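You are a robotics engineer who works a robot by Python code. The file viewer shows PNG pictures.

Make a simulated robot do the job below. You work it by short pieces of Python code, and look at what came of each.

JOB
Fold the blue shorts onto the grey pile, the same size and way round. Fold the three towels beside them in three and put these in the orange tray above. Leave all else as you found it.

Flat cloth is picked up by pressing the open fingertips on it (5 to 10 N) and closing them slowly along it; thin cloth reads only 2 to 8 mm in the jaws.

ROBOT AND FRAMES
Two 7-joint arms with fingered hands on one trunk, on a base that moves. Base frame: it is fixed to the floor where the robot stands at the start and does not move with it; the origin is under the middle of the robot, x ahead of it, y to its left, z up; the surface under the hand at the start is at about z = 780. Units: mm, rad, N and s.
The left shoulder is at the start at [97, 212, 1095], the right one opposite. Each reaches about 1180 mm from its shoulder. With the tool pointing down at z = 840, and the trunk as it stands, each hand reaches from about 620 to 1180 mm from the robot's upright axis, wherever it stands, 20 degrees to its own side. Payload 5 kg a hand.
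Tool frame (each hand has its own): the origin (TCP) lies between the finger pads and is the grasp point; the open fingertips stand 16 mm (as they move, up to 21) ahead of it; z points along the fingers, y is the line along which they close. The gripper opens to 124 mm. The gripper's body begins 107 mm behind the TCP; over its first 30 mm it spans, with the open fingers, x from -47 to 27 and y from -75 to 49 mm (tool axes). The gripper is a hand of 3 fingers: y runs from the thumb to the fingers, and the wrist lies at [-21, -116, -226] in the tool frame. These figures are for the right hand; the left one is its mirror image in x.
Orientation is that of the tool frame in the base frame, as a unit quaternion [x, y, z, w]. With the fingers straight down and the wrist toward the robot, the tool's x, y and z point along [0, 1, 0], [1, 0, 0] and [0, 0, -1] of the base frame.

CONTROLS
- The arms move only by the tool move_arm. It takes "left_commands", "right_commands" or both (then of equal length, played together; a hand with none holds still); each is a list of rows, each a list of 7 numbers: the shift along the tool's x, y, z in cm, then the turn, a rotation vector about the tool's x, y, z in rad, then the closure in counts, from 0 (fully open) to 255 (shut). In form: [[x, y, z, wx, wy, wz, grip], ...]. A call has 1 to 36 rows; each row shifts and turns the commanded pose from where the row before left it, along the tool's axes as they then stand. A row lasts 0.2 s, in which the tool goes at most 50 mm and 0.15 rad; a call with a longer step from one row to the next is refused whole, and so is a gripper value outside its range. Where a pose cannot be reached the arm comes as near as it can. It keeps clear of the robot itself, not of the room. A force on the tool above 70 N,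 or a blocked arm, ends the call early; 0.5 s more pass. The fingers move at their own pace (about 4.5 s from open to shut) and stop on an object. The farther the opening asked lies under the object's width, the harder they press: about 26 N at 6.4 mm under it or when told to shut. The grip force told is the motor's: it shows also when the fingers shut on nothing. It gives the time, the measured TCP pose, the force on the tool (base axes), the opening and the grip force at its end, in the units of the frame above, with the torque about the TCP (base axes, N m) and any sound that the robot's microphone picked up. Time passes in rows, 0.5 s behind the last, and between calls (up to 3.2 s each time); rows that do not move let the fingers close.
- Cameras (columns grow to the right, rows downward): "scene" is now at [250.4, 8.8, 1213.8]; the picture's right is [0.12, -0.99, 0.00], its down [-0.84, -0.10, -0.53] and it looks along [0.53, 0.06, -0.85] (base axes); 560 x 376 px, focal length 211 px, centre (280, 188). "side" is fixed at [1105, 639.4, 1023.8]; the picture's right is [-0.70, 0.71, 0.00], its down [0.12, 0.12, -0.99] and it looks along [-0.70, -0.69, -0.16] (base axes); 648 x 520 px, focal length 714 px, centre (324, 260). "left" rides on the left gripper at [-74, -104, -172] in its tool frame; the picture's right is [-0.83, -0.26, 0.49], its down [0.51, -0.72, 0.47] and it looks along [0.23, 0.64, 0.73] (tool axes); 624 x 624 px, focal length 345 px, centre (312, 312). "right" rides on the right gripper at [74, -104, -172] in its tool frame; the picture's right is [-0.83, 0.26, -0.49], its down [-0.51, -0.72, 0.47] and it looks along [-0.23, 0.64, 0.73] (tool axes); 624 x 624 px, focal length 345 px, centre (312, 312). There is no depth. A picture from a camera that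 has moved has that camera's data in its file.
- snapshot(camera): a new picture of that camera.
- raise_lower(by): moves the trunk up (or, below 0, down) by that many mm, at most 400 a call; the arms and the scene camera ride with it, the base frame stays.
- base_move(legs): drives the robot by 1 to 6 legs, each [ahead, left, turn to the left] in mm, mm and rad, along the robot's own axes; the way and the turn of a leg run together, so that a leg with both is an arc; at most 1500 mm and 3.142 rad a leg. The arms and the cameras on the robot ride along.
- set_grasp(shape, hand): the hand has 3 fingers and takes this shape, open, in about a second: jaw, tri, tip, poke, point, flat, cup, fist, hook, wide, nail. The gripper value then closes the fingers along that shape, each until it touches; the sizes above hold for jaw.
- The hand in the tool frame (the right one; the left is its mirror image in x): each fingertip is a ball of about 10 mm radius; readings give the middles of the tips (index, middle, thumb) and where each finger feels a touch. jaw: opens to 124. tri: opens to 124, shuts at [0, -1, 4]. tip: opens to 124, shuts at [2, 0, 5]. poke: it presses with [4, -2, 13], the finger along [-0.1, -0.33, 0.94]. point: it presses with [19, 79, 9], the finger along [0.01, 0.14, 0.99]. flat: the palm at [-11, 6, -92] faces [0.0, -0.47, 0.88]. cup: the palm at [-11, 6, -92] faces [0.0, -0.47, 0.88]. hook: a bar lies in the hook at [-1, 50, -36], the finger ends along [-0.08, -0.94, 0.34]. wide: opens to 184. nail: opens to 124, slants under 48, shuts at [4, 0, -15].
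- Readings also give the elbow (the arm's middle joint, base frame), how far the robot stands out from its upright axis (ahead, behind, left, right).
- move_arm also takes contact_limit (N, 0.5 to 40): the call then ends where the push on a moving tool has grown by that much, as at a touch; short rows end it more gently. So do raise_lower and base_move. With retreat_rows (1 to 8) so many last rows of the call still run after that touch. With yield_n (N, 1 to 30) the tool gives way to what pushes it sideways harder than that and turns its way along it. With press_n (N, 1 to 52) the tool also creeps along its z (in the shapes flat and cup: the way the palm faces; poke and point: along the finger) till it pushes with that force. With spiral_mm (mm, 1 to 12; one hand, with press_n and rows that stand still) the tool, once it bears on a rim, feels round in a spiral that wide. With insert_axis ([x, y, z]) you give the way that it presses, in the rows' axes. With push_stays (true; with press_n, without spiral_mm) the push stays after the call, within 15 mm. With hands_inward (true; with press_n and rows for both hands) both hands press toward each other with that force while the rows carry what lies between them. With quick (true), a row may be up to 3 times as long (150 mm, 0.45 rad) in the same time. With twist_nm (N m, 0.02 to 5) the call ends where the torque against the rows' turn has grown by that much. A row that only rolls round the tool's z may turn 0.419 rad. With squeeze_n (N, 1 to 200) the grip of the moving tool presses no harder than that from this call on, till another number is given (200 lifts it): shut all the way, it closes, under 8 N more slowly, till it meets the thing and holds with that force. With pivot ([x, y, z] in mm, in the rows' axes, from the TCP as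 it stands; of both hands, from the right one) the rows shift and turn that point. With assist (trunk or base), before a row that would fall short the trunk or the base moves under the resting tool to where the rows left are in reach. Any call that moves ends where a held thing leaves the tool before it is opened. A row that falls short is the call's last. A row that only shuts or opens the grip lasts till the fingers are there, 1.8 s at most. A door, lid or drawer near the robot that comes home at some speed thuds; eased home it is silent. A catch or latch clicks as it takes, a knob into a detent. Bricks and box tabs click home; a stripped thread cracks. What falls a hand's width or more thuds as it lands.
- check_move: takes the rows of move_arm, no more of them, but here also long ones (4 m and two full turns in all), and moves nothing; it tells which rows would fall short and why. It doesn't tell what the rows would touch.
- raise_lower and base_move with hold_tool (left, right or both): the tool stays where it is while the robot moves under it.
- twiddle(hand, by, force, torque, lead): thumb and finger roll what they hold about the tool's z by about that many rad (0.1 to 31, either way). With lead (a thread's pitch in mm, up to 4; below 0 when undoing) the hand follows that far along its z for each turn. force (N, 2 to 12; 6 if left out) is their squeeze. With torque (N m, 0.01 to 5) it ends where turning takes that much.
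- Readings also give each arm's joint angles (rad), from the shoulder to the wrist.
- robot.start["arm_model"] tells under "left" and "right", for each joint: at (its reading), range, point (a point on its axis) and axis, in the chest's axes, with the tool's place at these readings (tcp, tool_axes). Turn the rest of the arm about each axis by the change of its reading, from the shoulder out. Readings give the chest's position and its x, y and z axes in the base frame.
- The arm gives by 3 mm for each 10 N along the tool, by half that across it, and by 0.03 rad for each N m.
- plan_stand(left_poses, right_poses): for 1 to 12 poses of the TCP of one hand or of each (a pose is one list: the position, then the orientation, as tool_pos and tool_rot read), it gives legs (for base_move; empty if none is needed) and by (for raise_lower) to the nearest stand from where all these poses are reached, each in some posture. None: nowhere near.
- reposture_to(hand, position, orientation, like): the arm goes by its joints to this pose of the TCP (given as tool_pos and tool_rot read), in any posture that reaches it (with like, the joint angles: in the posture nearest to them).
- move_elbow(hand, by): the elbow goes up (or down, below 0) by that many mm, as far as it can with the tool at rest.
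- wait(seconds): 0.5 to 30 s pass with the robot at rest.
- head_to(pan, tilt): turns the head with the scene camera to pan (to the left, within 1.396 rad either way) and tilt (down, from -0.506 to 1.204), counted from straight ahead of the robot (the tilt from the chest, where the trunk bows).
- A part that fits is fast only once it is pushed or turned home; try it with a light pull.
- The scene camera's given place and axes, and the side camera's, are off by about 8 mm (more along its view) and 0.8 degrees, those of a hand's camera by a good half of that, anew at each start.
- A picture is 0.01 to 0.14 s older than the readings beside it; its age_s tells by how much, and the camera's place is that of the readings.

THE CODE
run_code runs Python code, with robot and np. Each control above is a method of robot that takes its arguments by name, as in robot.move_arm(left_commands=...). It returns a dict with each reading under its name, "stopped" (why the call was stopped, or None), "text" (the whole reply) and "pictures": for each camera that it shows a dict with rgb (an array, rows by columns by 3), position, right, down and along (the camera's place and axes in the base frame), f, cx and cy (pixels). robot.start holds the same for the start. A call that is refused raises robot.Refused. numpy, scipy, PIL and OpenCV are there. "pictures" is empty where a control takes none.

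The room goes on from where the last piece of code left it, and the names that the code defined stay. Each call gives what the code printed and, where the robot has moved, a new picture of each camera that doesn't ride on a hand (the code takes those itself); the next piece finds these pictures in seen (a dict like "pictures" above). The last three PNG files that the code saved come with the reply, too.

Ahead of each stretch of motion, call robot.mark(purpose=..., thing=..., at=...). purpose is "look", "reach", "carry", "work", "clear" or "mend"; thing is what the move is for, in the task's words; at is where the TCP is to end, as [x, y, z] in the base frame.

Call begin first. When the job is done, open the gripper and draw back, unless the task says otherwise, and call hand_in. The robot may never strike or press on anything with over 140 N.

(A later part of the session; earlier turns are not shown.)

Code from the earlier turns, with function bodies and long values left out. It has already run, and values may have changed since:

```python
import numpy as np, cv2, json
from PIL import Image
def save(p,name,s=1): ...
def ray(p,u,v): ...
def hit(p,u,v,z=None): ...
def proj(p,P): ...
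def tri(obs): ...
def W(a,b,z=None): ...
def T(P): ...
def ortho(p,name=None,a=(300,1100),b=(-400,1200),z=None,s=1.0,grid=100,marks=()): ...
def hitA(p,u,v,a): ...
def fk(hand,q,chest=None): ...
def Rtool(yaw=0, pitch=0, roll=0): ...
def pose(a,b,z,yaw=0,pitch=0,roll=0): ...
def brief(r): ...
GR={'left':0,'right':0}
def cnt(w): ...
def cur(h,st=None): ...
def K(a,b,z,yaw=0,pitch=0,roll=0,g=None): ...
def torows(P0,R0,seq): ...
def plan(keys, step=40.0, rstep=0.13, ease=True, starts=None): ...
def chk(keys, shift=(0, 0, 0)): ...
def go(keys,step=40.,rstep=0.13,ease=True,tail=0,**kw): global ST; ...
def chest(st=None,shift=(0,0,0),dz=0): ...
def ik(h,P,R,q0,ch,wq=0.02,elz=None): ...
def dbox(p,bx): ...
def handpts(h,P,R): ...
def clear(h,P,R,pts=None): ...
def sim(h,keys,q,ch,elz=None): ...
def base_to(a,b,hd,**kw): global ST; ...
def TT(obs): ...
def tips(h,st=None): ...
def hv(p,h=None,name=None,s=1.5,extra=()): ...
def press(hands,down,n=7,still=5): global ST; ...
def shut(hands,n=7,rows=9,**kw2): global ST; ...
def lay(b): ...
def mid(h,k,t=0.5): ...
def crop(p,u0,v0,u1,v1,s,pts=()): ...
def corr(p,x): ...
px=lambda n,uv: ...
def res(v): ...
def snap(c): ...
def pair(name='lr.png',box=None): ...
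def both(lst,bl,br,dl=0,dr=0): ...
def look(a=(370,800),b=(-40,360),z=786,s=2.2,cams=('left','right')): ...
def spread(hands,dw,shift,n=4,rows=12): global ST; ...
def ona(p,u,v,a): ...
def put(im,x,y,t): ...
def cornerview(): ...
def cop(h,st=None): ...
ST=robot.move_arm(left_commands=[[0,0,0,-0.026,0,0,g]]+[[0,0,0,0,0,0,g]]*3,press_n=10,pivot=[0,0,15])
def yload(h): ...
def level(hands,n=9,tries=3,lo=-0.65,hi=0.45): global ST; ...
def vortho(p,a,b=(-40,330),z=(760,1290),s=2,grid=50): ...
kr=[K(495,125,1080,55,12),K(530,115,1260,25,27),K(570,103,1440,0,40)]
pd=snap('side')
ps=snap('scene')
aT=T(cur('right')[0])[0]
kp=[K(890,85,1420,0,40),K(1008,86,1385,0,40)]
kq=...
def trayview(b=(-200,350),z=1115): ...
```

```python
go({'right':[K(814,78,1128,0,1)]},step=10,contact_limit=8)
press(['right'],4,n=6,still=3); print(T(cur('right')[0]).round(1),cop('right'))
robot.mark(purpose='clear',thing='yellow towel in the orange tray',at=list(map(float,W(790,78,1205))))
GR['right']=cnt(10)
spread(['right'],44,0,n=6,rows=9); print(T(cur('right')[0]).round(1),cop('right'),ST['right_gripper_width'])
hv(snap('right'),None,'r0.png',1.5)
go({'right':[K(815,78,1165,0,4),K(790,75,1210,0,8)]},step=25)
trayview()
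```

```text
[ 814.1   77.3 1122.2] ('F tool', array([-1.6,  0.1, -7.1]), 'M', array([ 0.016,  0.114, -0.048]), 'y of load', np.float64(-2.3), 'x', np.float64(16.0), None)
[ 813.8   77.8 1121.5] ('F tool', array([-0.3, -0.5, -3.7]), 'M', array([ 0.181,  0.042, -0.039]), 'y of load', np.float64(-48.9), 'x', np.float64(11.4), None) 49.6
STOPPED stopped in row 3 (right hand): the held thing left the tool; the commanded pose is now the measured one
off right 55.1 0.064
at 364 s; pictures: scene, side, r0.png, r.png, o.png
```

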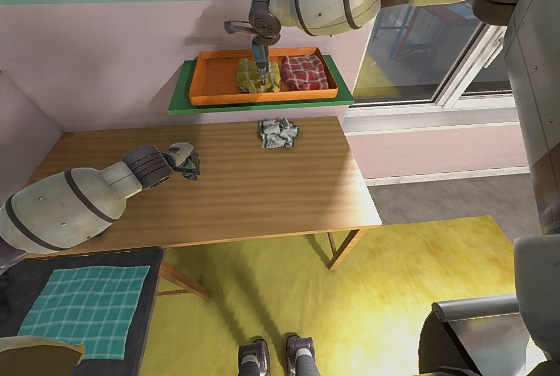

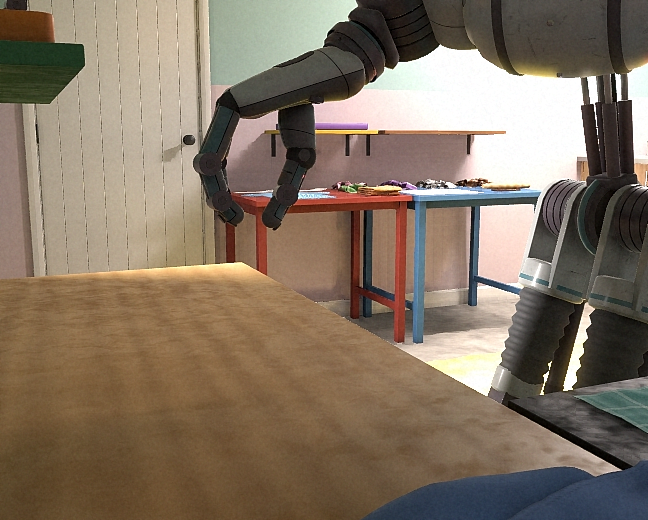

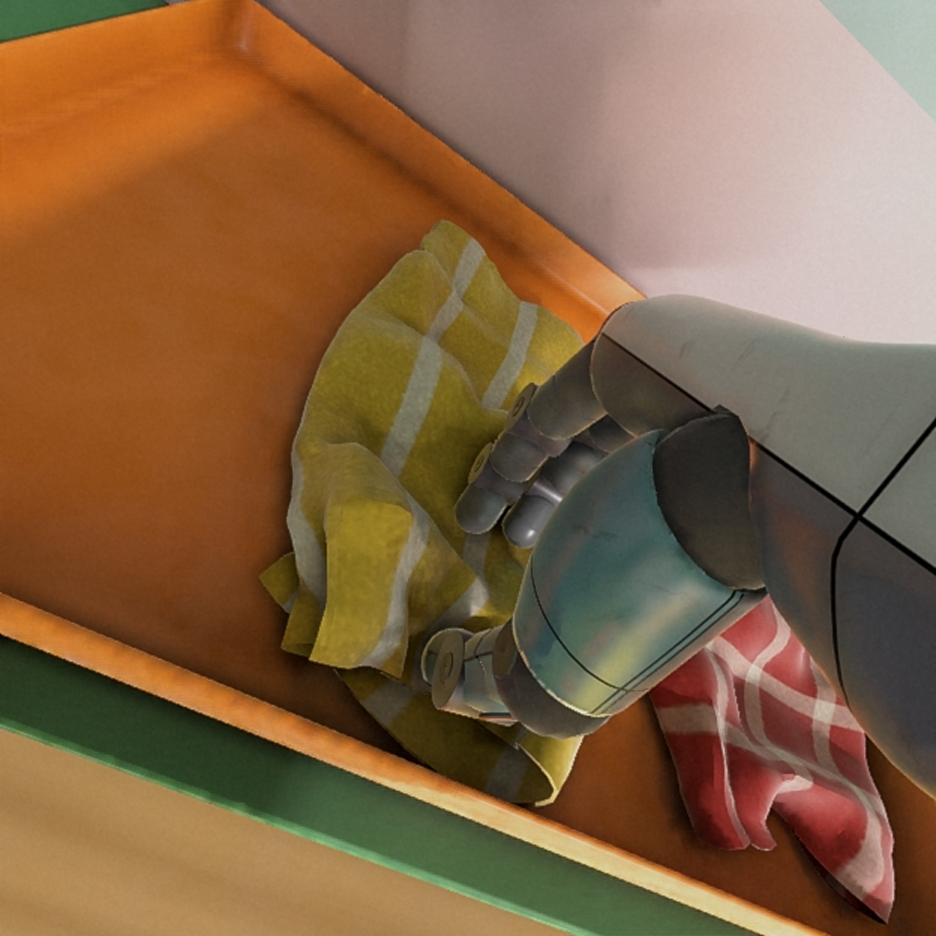

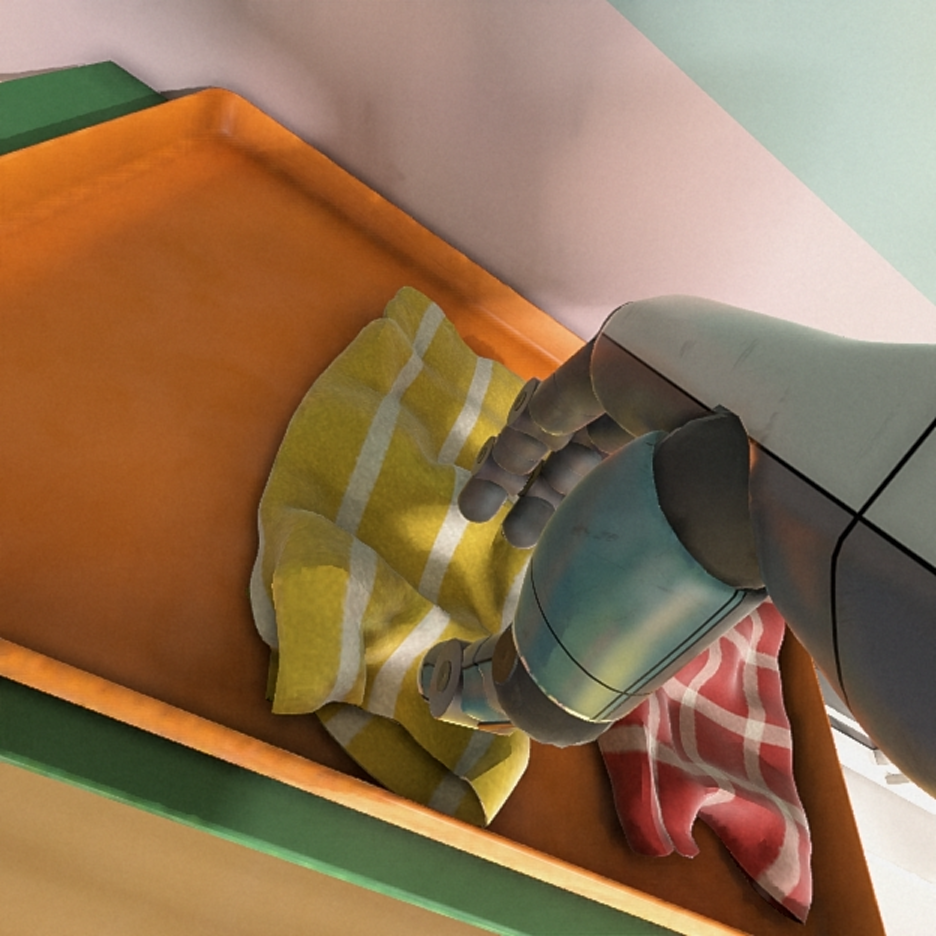

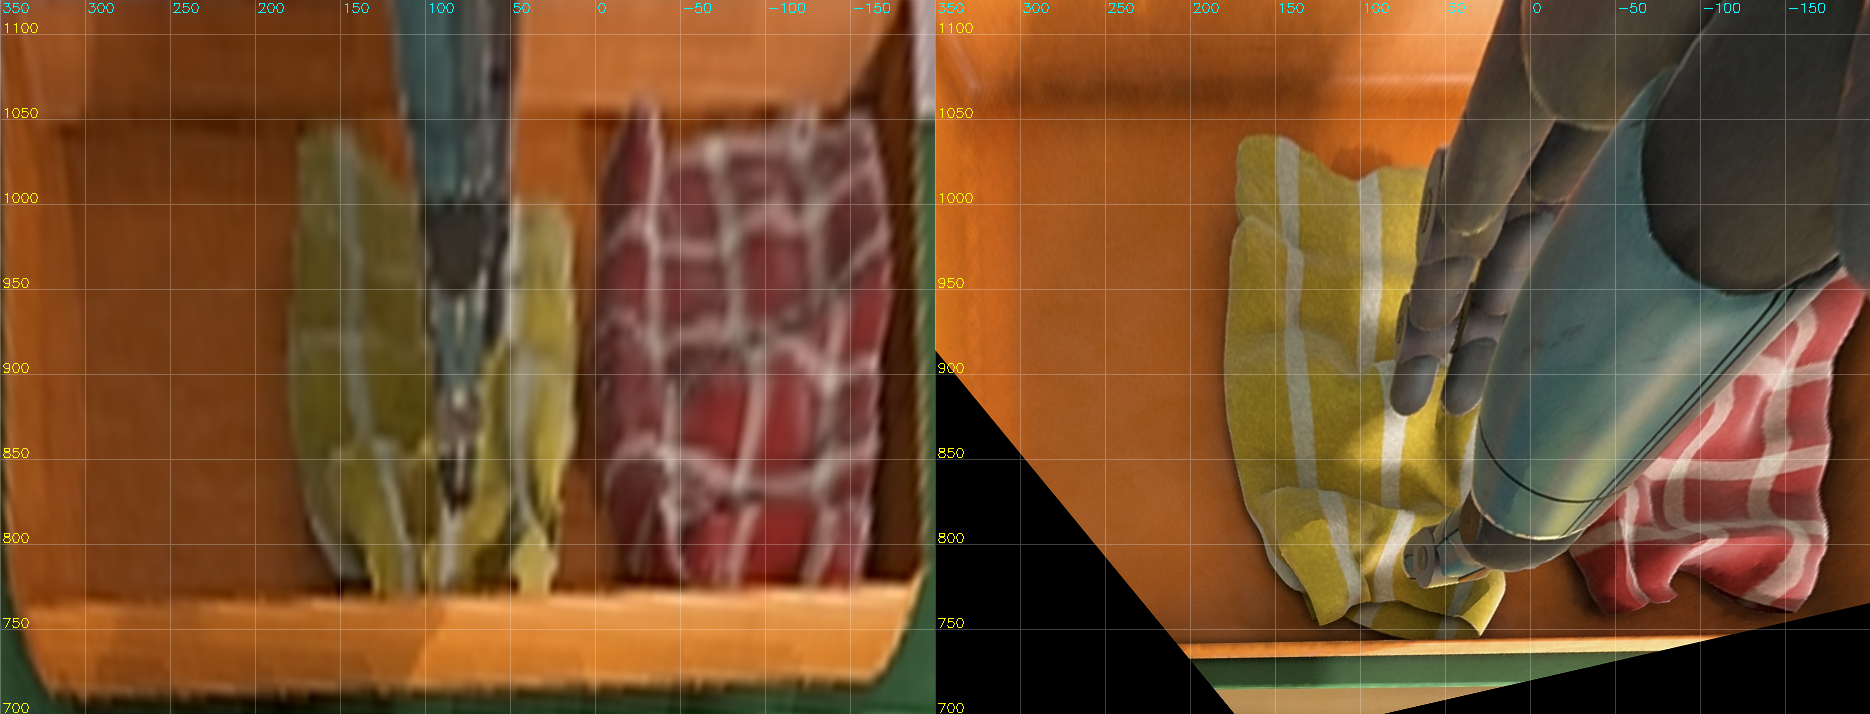

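```python
brief(ST)
ps=snap('scene'); pr=snap('right')
a=crop(pr,150,180,420,570,2.6); b=crop(ps,228,45,338,100,10)
im=np.zeros((1020,1820,3),np.uint8); put(im,0,0,a); put(im,710,0,b); Image.fromarray((255*(im/255.)**0.8).astype(np.uint8)).save('c.png')
```

```text
stopped stopped in row 3 (right hand): the held thing left the tool; the commanded pose is now the measured one t 364.4
left T [559.8 346.6 955. ] F [-0.1, -0.1, -0.1] w 22.6 ff 0.0 elbow [ 122.  707. 1160.] q [0.777, 1.03, -0.948, 2.142, 0.353, -1.161, 1.105]
right T [ 815.5   78.  1161.3] F [-0.5, -0.9, 0.5] w 51.8 ff 0.1 elbow [ 391. -253. 1502.] q [2.065, 0.368, -2.087, 1.403, 1.237, -0.895, 1.253]
robot [-57. 100.] -0.1 chest [ -68.  100. 1373.] [-553.0, 10.0] [0.9084, -0.3852, -0.1627]
at 364 s; pictures: c.png
```

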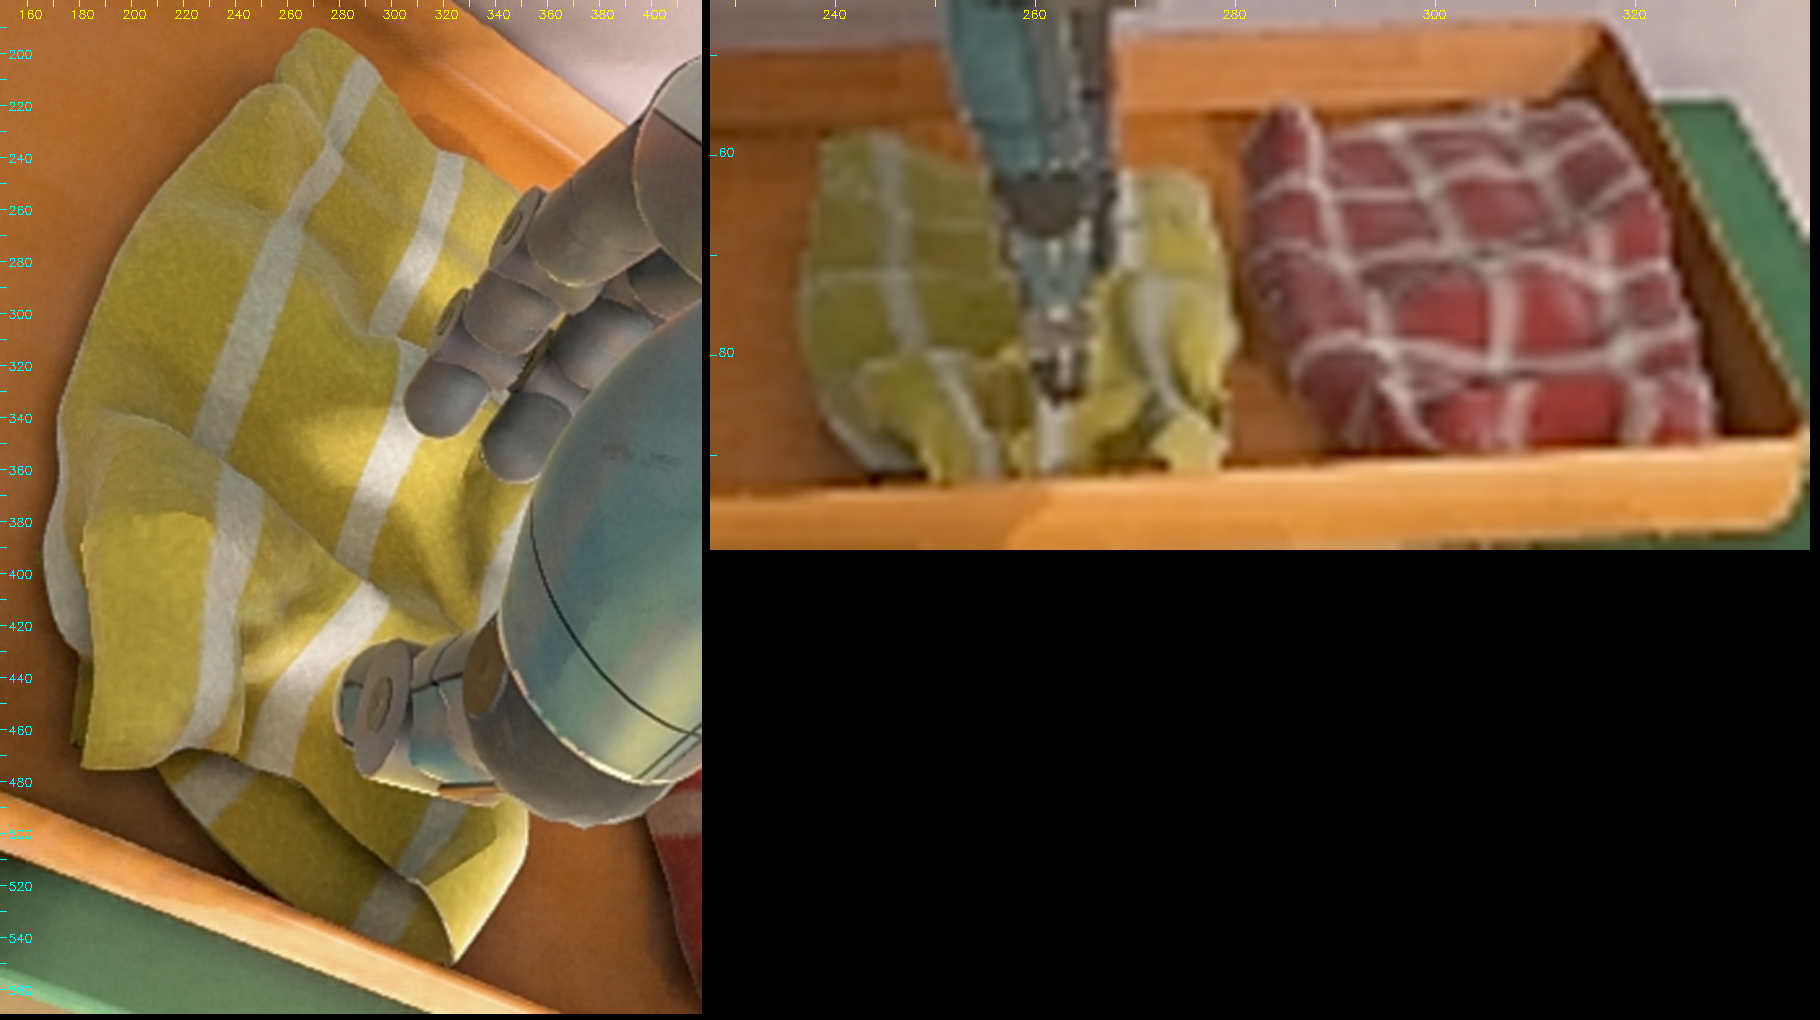

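```python
robot.mark(purpose='work',thing='smooth the yellow towel in the tray',at=list(map(float,W(878,98,1112))))
go({'right':[K(845,90,1172,0,1)]},step=20,ease=False)
ST=robot.set_grasp(shape='wide',hand='right'); GR['right']=0; print(ST['right_gripper_width'],ST['right_fingertips'])
def cntw(w): return float(np.clip(round(255*(1-w/184.)),0,255))
go({'right':[K(862,98,1140,0,0,g=cntw(142))]},step=7,ease=False,tail=2)
print(ST['right_gripper_width'],ST['right_fingertips'],[T(t).round(0) for t in tips('right')],cop('right'))
trayview()
```

```text
176.5 [[8.4, 100.1, -17.8], [-16.1, 98.0, -16.1], [-1.8, -101.9, -17.3]]
141.3 [[8.2, 80.8, -1.8], [-16.0, 80.3, 0.0], [-0.4, -80.7, -2.9]] [array([ 943.,  107., 1142.]), array([ 942.,   83., 1140.]), array([ 781.,   99., 1143.])] ('F tool', array([ 0.1,  0.1, -0. ]), 'M', array([ 0.014, -0.017,  0.01 ]), 'y of load', np.float64(-43397.7), 'x', np.float64(-51137.4), None)
at 370 s; pictures: scene, side, r.png, o.png
```

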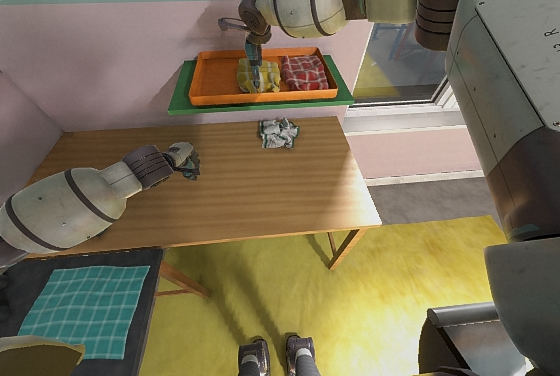

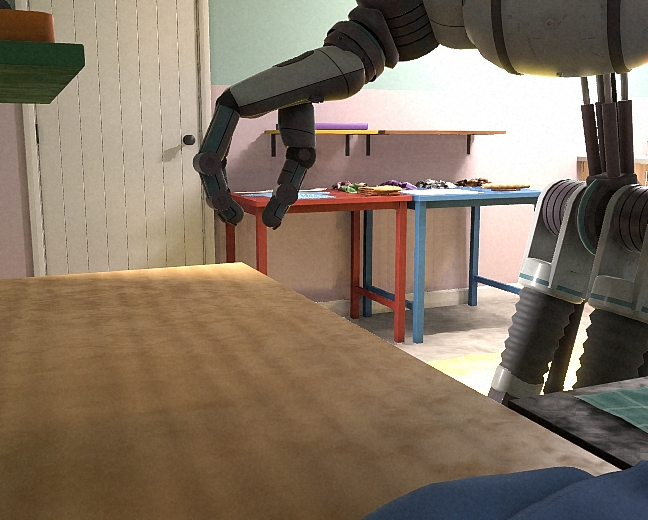

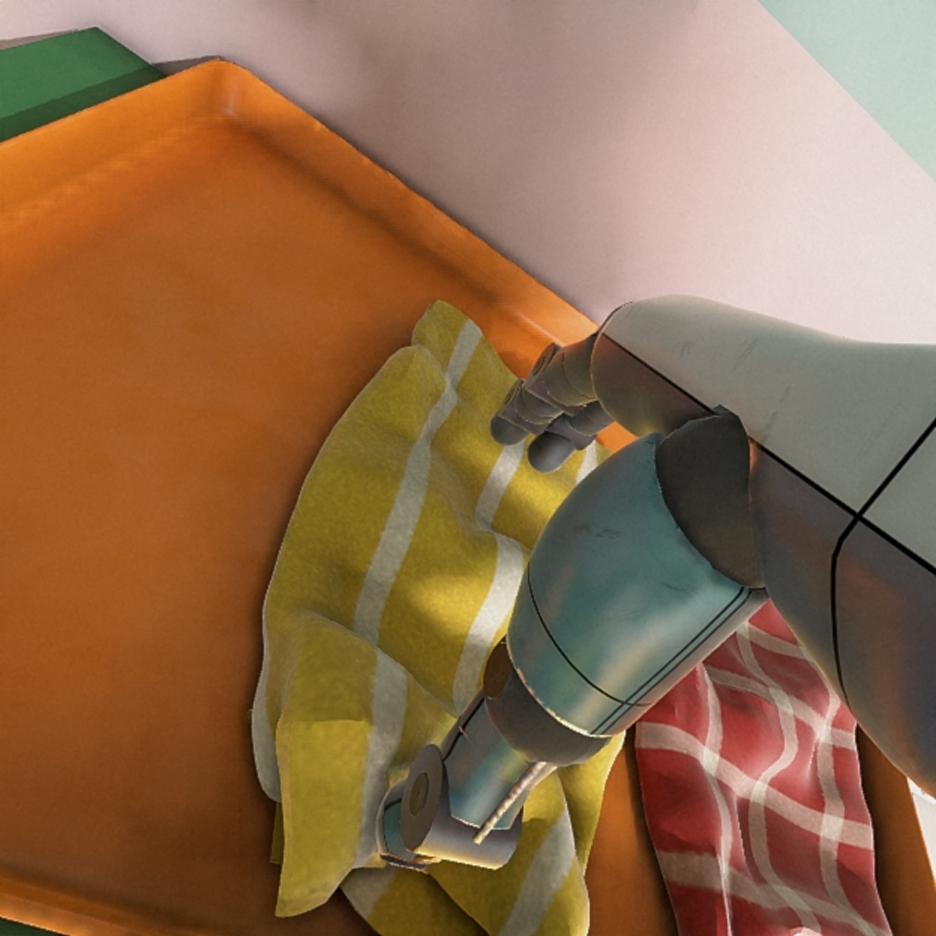

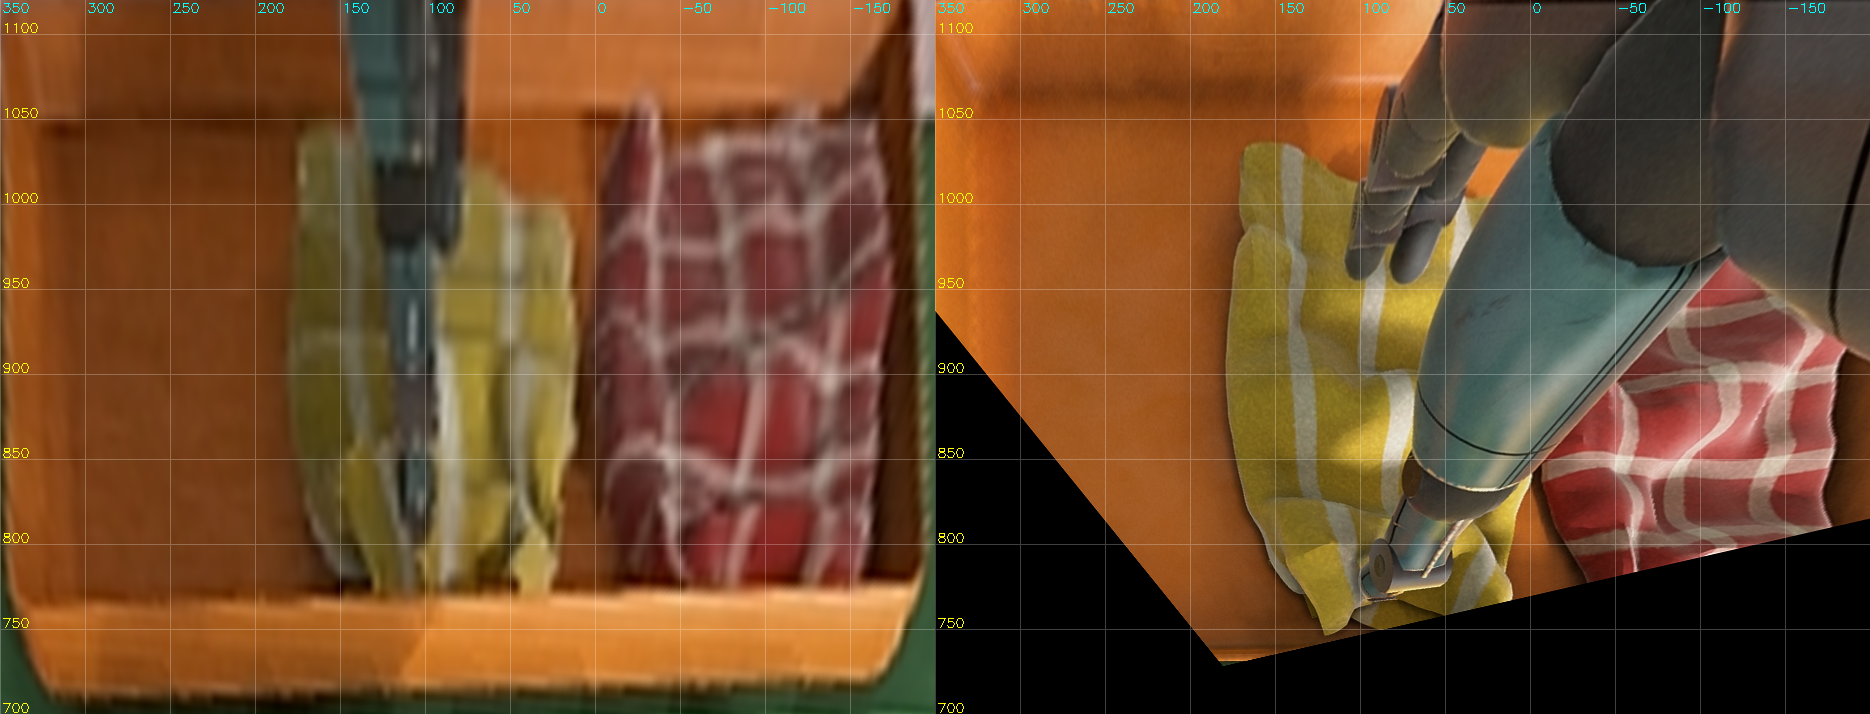

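```python
press(['right'],22,n=8,still=3); print(T(cur('right')[0]).round(1),cop('right'))
y=yload('right')
if y is not None and abs(y)>50:
    ST=robot.move_arm(press_n=8,right_commands=[[0,0,0,0.02*(1 if y<0 else -1),0,0,GR['right']]]+[[0,0,0,0,0,0,GR['right']]]*2); print(cop('right'))
g0=GR['right']; g1=cntw(174); n=8
ST=robot.move_arm(press_n=8,right_commands=[[0,2.0/n,1.1/n,0,0,0,float(round(g))] for g in np.linspace(g0,g1,n+1)[1:]]+[[0,0,0,0,0,0,g1]]); GR['right']=g1
print(ST['stopped'],T(cur('right')[0]).round(1),cop('right'),ST['right_gripper_width'],[T(t).round(0) for t in tips('right')])
trayview()
```

```text
[ 860.9   99.1 1114. ] ('F tool', array([ -0.8,  -0.5, -11.6]), 'M', array([-0.046,  0.02 , -0.07 ]), 'y of load', np.float64(4.0), 'x', np.float64(1.7), None)
None [ 880.7   98.7 1102.3] ('F tool', array([ 0. , -0.4, -7.2]), 'M', array([ 0.072, -0.009,  0.01 ]), 'y of load', np.float64(-10.0), 'x', np.float64(-1.3), None) 174.6 [array([ 972.,  107., 1116.]), array([ 976.,   84., 1116.]), array([ 785.,   99., 1116.])]
at 374 s; pictures: scene, side, r.png, o.png
```

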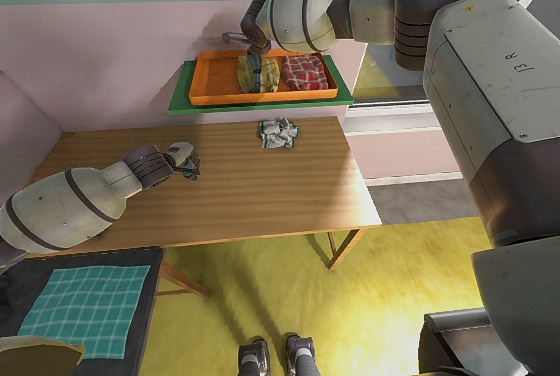

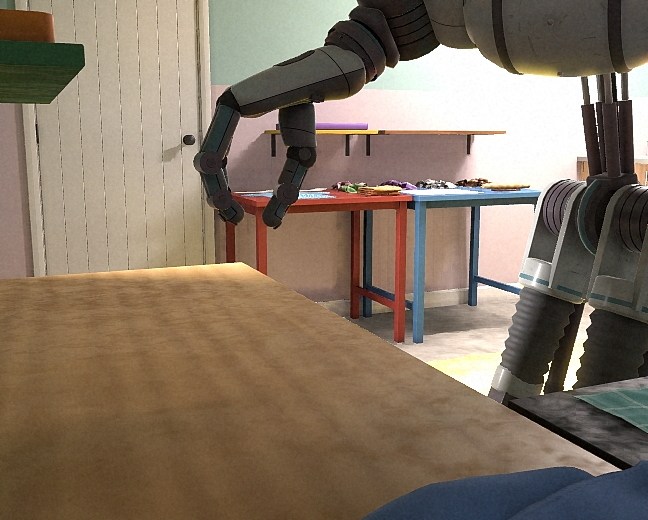

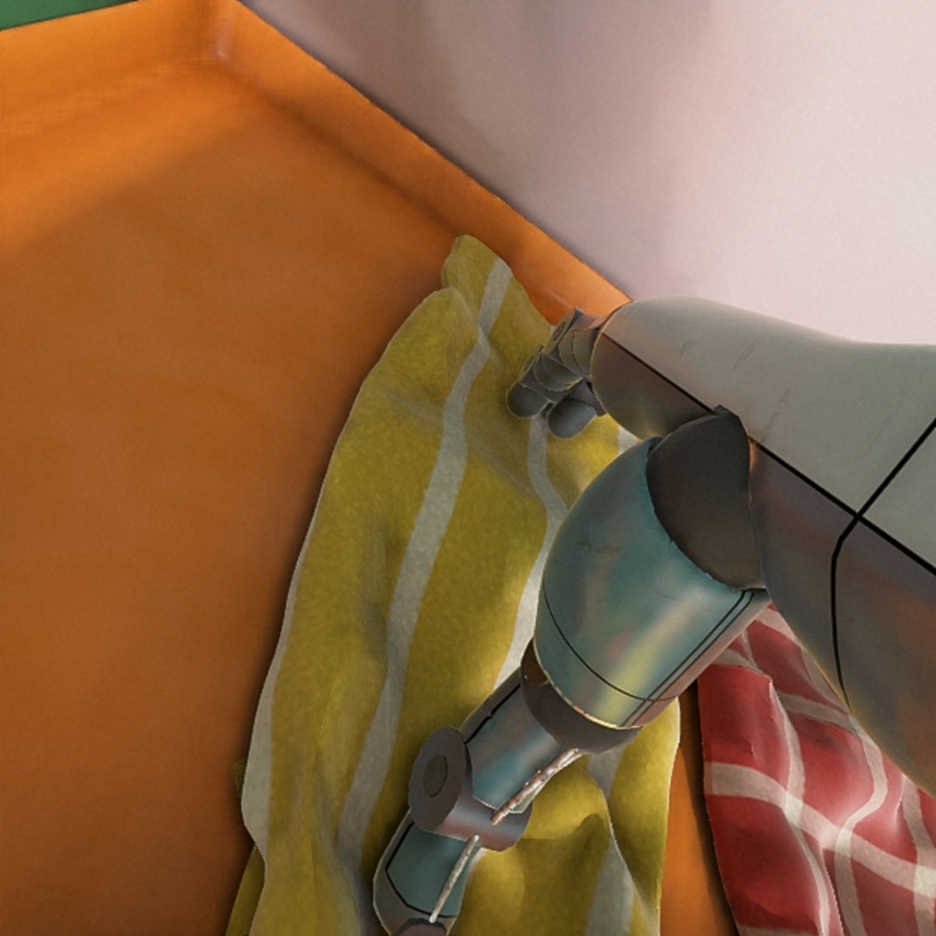

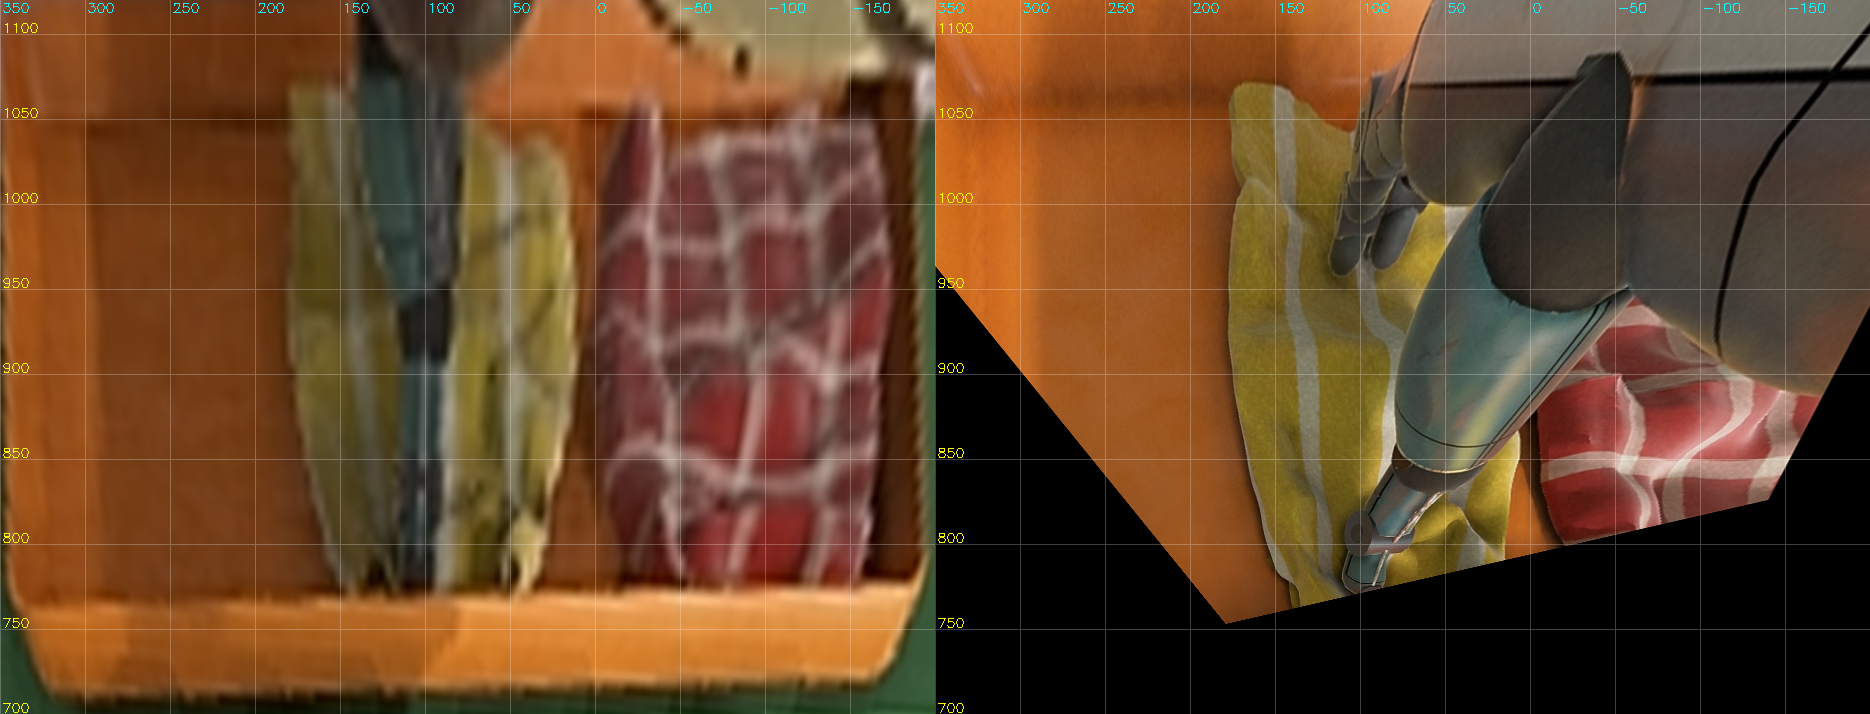

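```python
robot.mark(purpose='clear',thing='yellow towel in the orange tray',at=list(map(float,W(760,90,1230))))
go({'right':[K(880,98,1160,0,0),K(800,92,1225,0,6)]},step=28)
brief(ST); trayview()
ps=snap('scene'); Image.fromarray(crop(ps,180,35,350,110,10)).save('c.png')
```

```text
STOPPED stopped in row 4 (right hand): the held thing left the tool; the commanded pose is now the measured one
off right 99.2 0.095
stopped stopped in row 4 (right hand): the held thing left the tool; the commanded pose is now the measured one t 374.8
left T [558.8 346.2 954.4] F [-0.4, 0.1, -0.1] w 22.6 ff 0.1 elbow [ 122.  707. 1160.] q [0.775, 1.028, -0.949, 2.14, 0.354, -1.161, 1.105]
right T [ 877.    97.9 1162.8] F [0.3, -0.9, 0.3] w 172.8 ff 0.0 elbow [ 416. -192. 1462.] q [1.96, 0.239, -1.993, 1.063, 1.407, -0.93, 0.97]
robot [-57. 100.] -0.1 chest [ -69.   99. 1374.] [-553.0, 10.0] [0.9087, -0.3852, -0.1612]
at 375 s; pictures: scene, side, r.png, o.png, c.png
```

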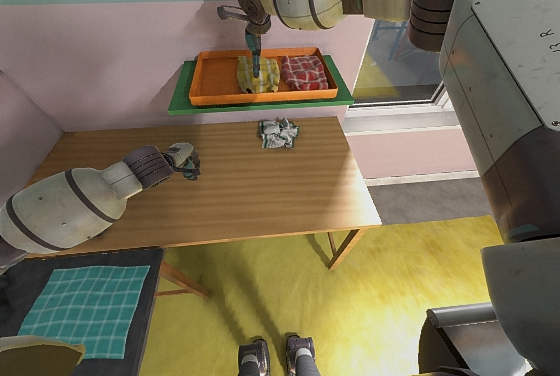

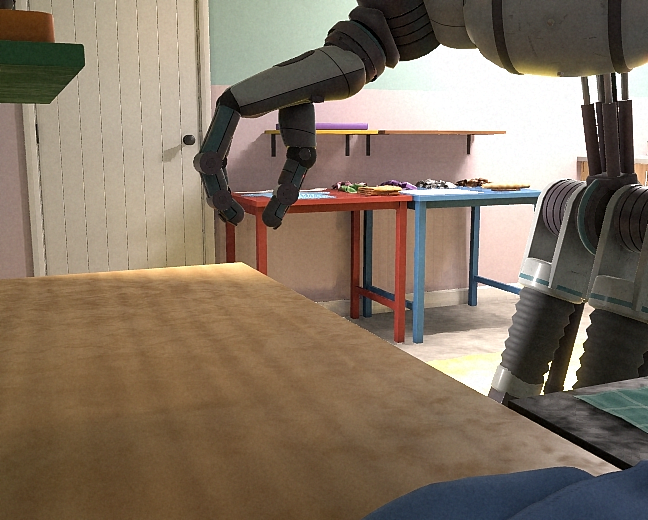

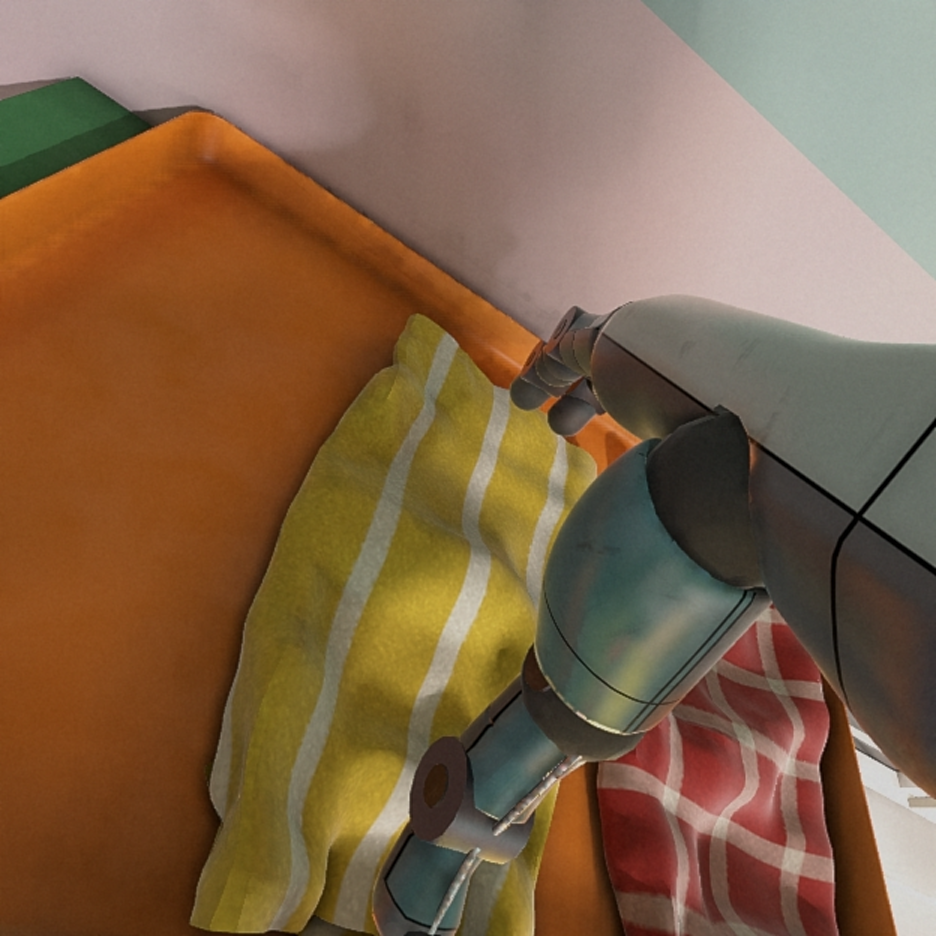

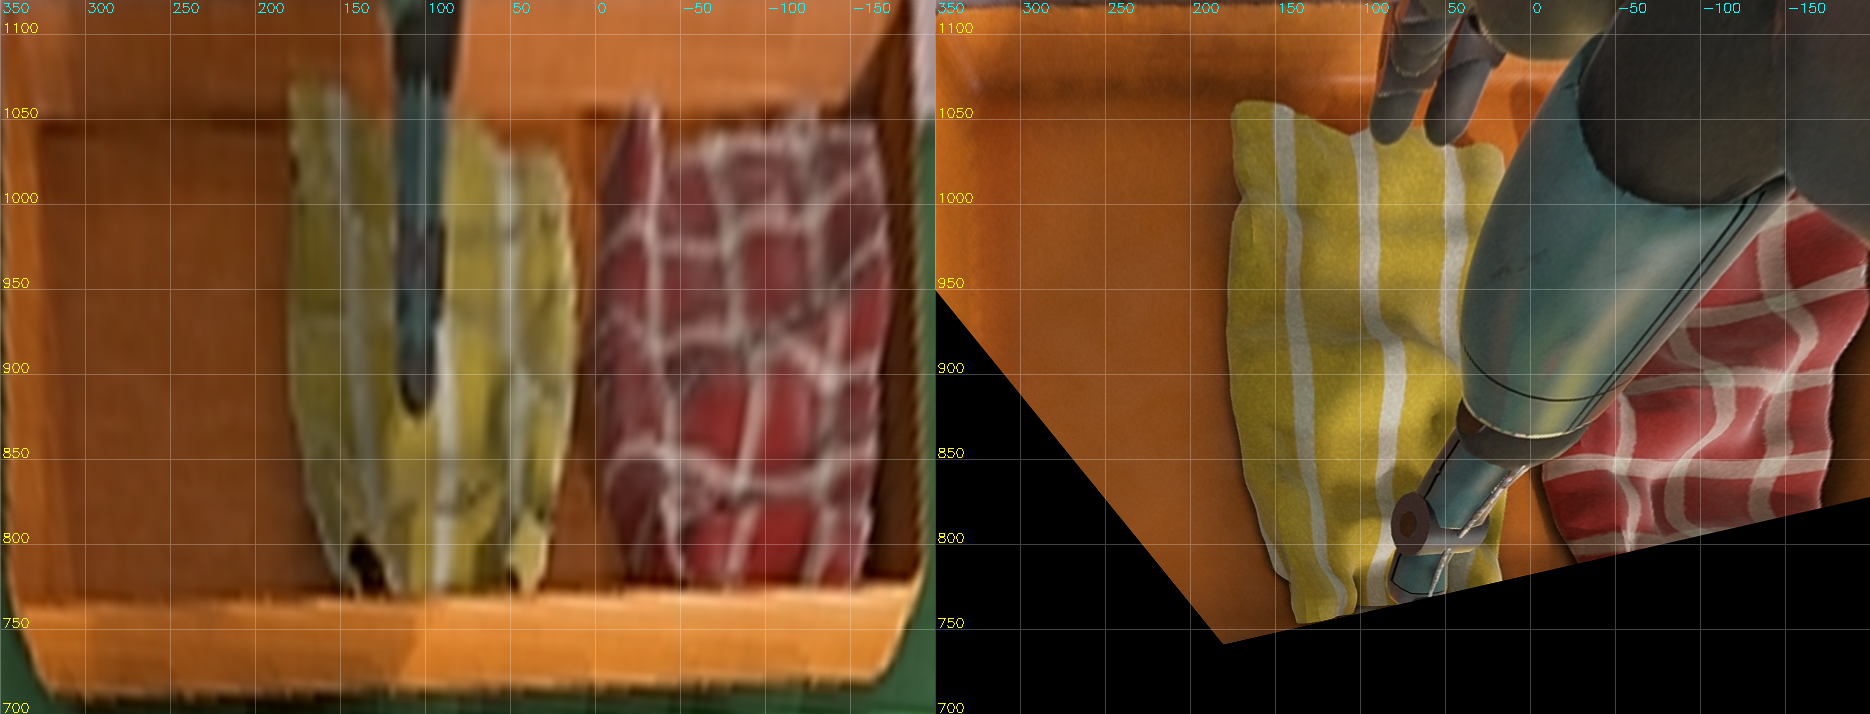

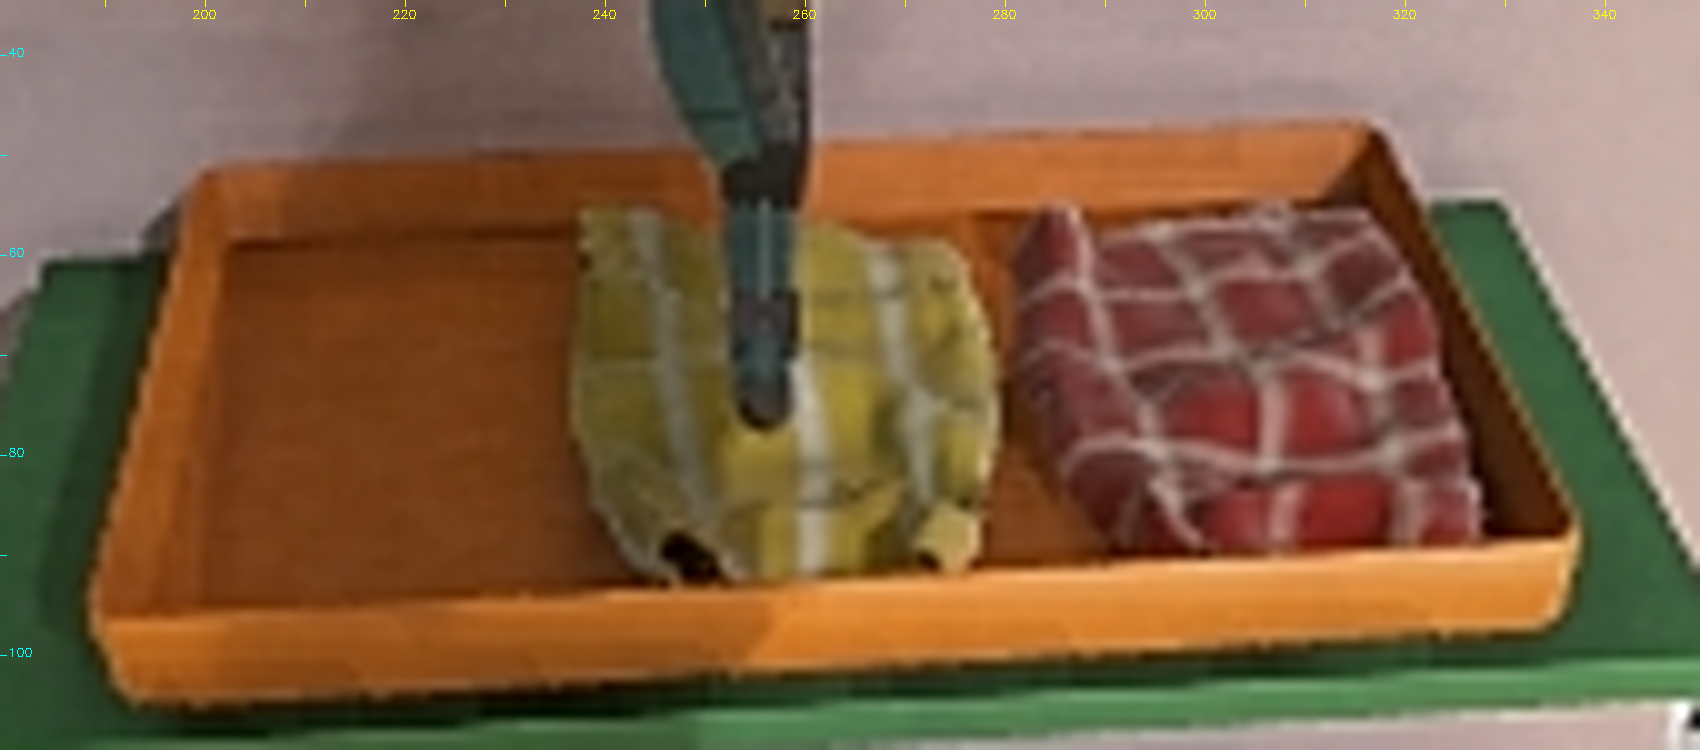

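```python
go({'right':[K(790,95,1215,0,8),K(640,85,1215,0,15),K(575,75,1130,0,20)]},step=42)
ST=robot.set_grasp(shape='jaw',hand='right'); GR['right']=0
robot.mark(purpose='reach',thing='near left corner of the green-striped towel',at=list(map(float,W(865,80,800))))
kr=[K(570,70,1010,0,25,g=120),K(630,65,900,0,28,g=200),K(720,62,868,0,28,g=230)]
kr2=[K(860,80,815,0,28)]
sim('right',kr+kr2,ST['right_joint angles'],chest()); print(chk({'right':kr+kr2}))
```

```text
right [ 570.   70. 1010.] err 0.0 0.0 q [ 1.89  0.5  -2.26  2.17  0.22 -1.41  2.15] elbow [ 383. -317. 1416.] clear shelf,table (84, 265)
right [630.  65. 900.] err 0.0 0.0 q [ 1.71  0.43 -2.32  1.9   0.04 -1.32  2.23] elbow [ 397. -287. 1338.] clear shelf,table (91, 150)
right [720.  62. 868.] err 0.0 0.0 q [ 1.67  0.38 -2.31  1.64  0.05 -1.12  2.23] elbow [ 405. -261. 1319.] clear shelf,table (74, 118)
right [860.  80. 815.] err 0.0 0.0 q [ 1.53  0.18 -2.29  1.06  0.09 -0.78  2.21] elbow [ 413. -171. 1254.] clear shelf,table (67, 65)
every row is in reach
right fingertips at the last pose, as now bent (base frame): [[886.0, -284.0, 847.0], [878.0, -306.0, 846.0], [765.0, -241.0, 779.0]]
at 378 s; pictures: scene, side
```

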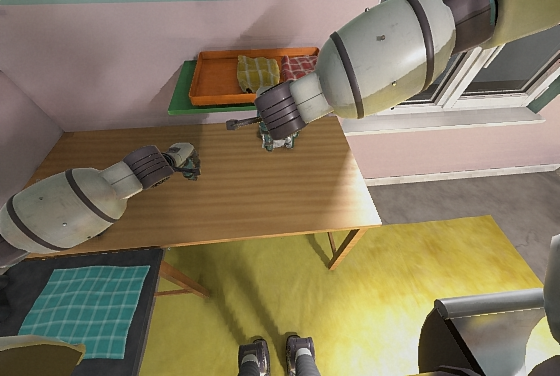

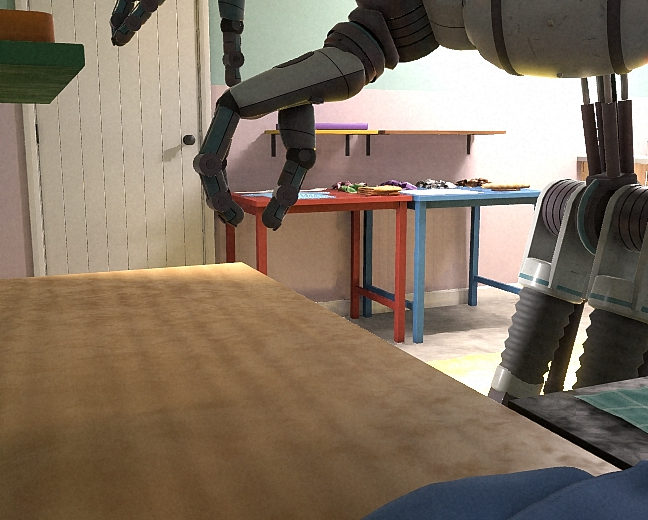

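```python
go({'right':kr},step=40); brief(ST)
PRg=snap('right'); PLg2=snap('left'); PSg2=snap('scene')
pair('lr.png'); look(a=(780,1090),b=(-130,170),z=785,s=3)
```

```text
stopped None t 381.1
left T [558.9 346.  954.3] F [-0.5, 0.0, -0.4] w 22.6 ff 0.1 elbow [ 123.  707. 1160.] q [0.773, 1.028, -0.949, 2.14, 0.351, -1.159, 1.105]
right T [720.1  61.2 868.1] F [-1.1, -1.2, -0.8] w 11.5 ff 0.0 elbow [ 390. -286. 1286.] q [1.587, 0.438, -2.176, 1.635, 0.009, -1.119, 2.107]
robot [-57. 100.] -0.1 chest [ -69.   99. 1374.] [-553.0, 10.0] [0.9088, -0.3854, -0.1599]
at 381 s; pictures: scene, side, lr.png, o2.png
```

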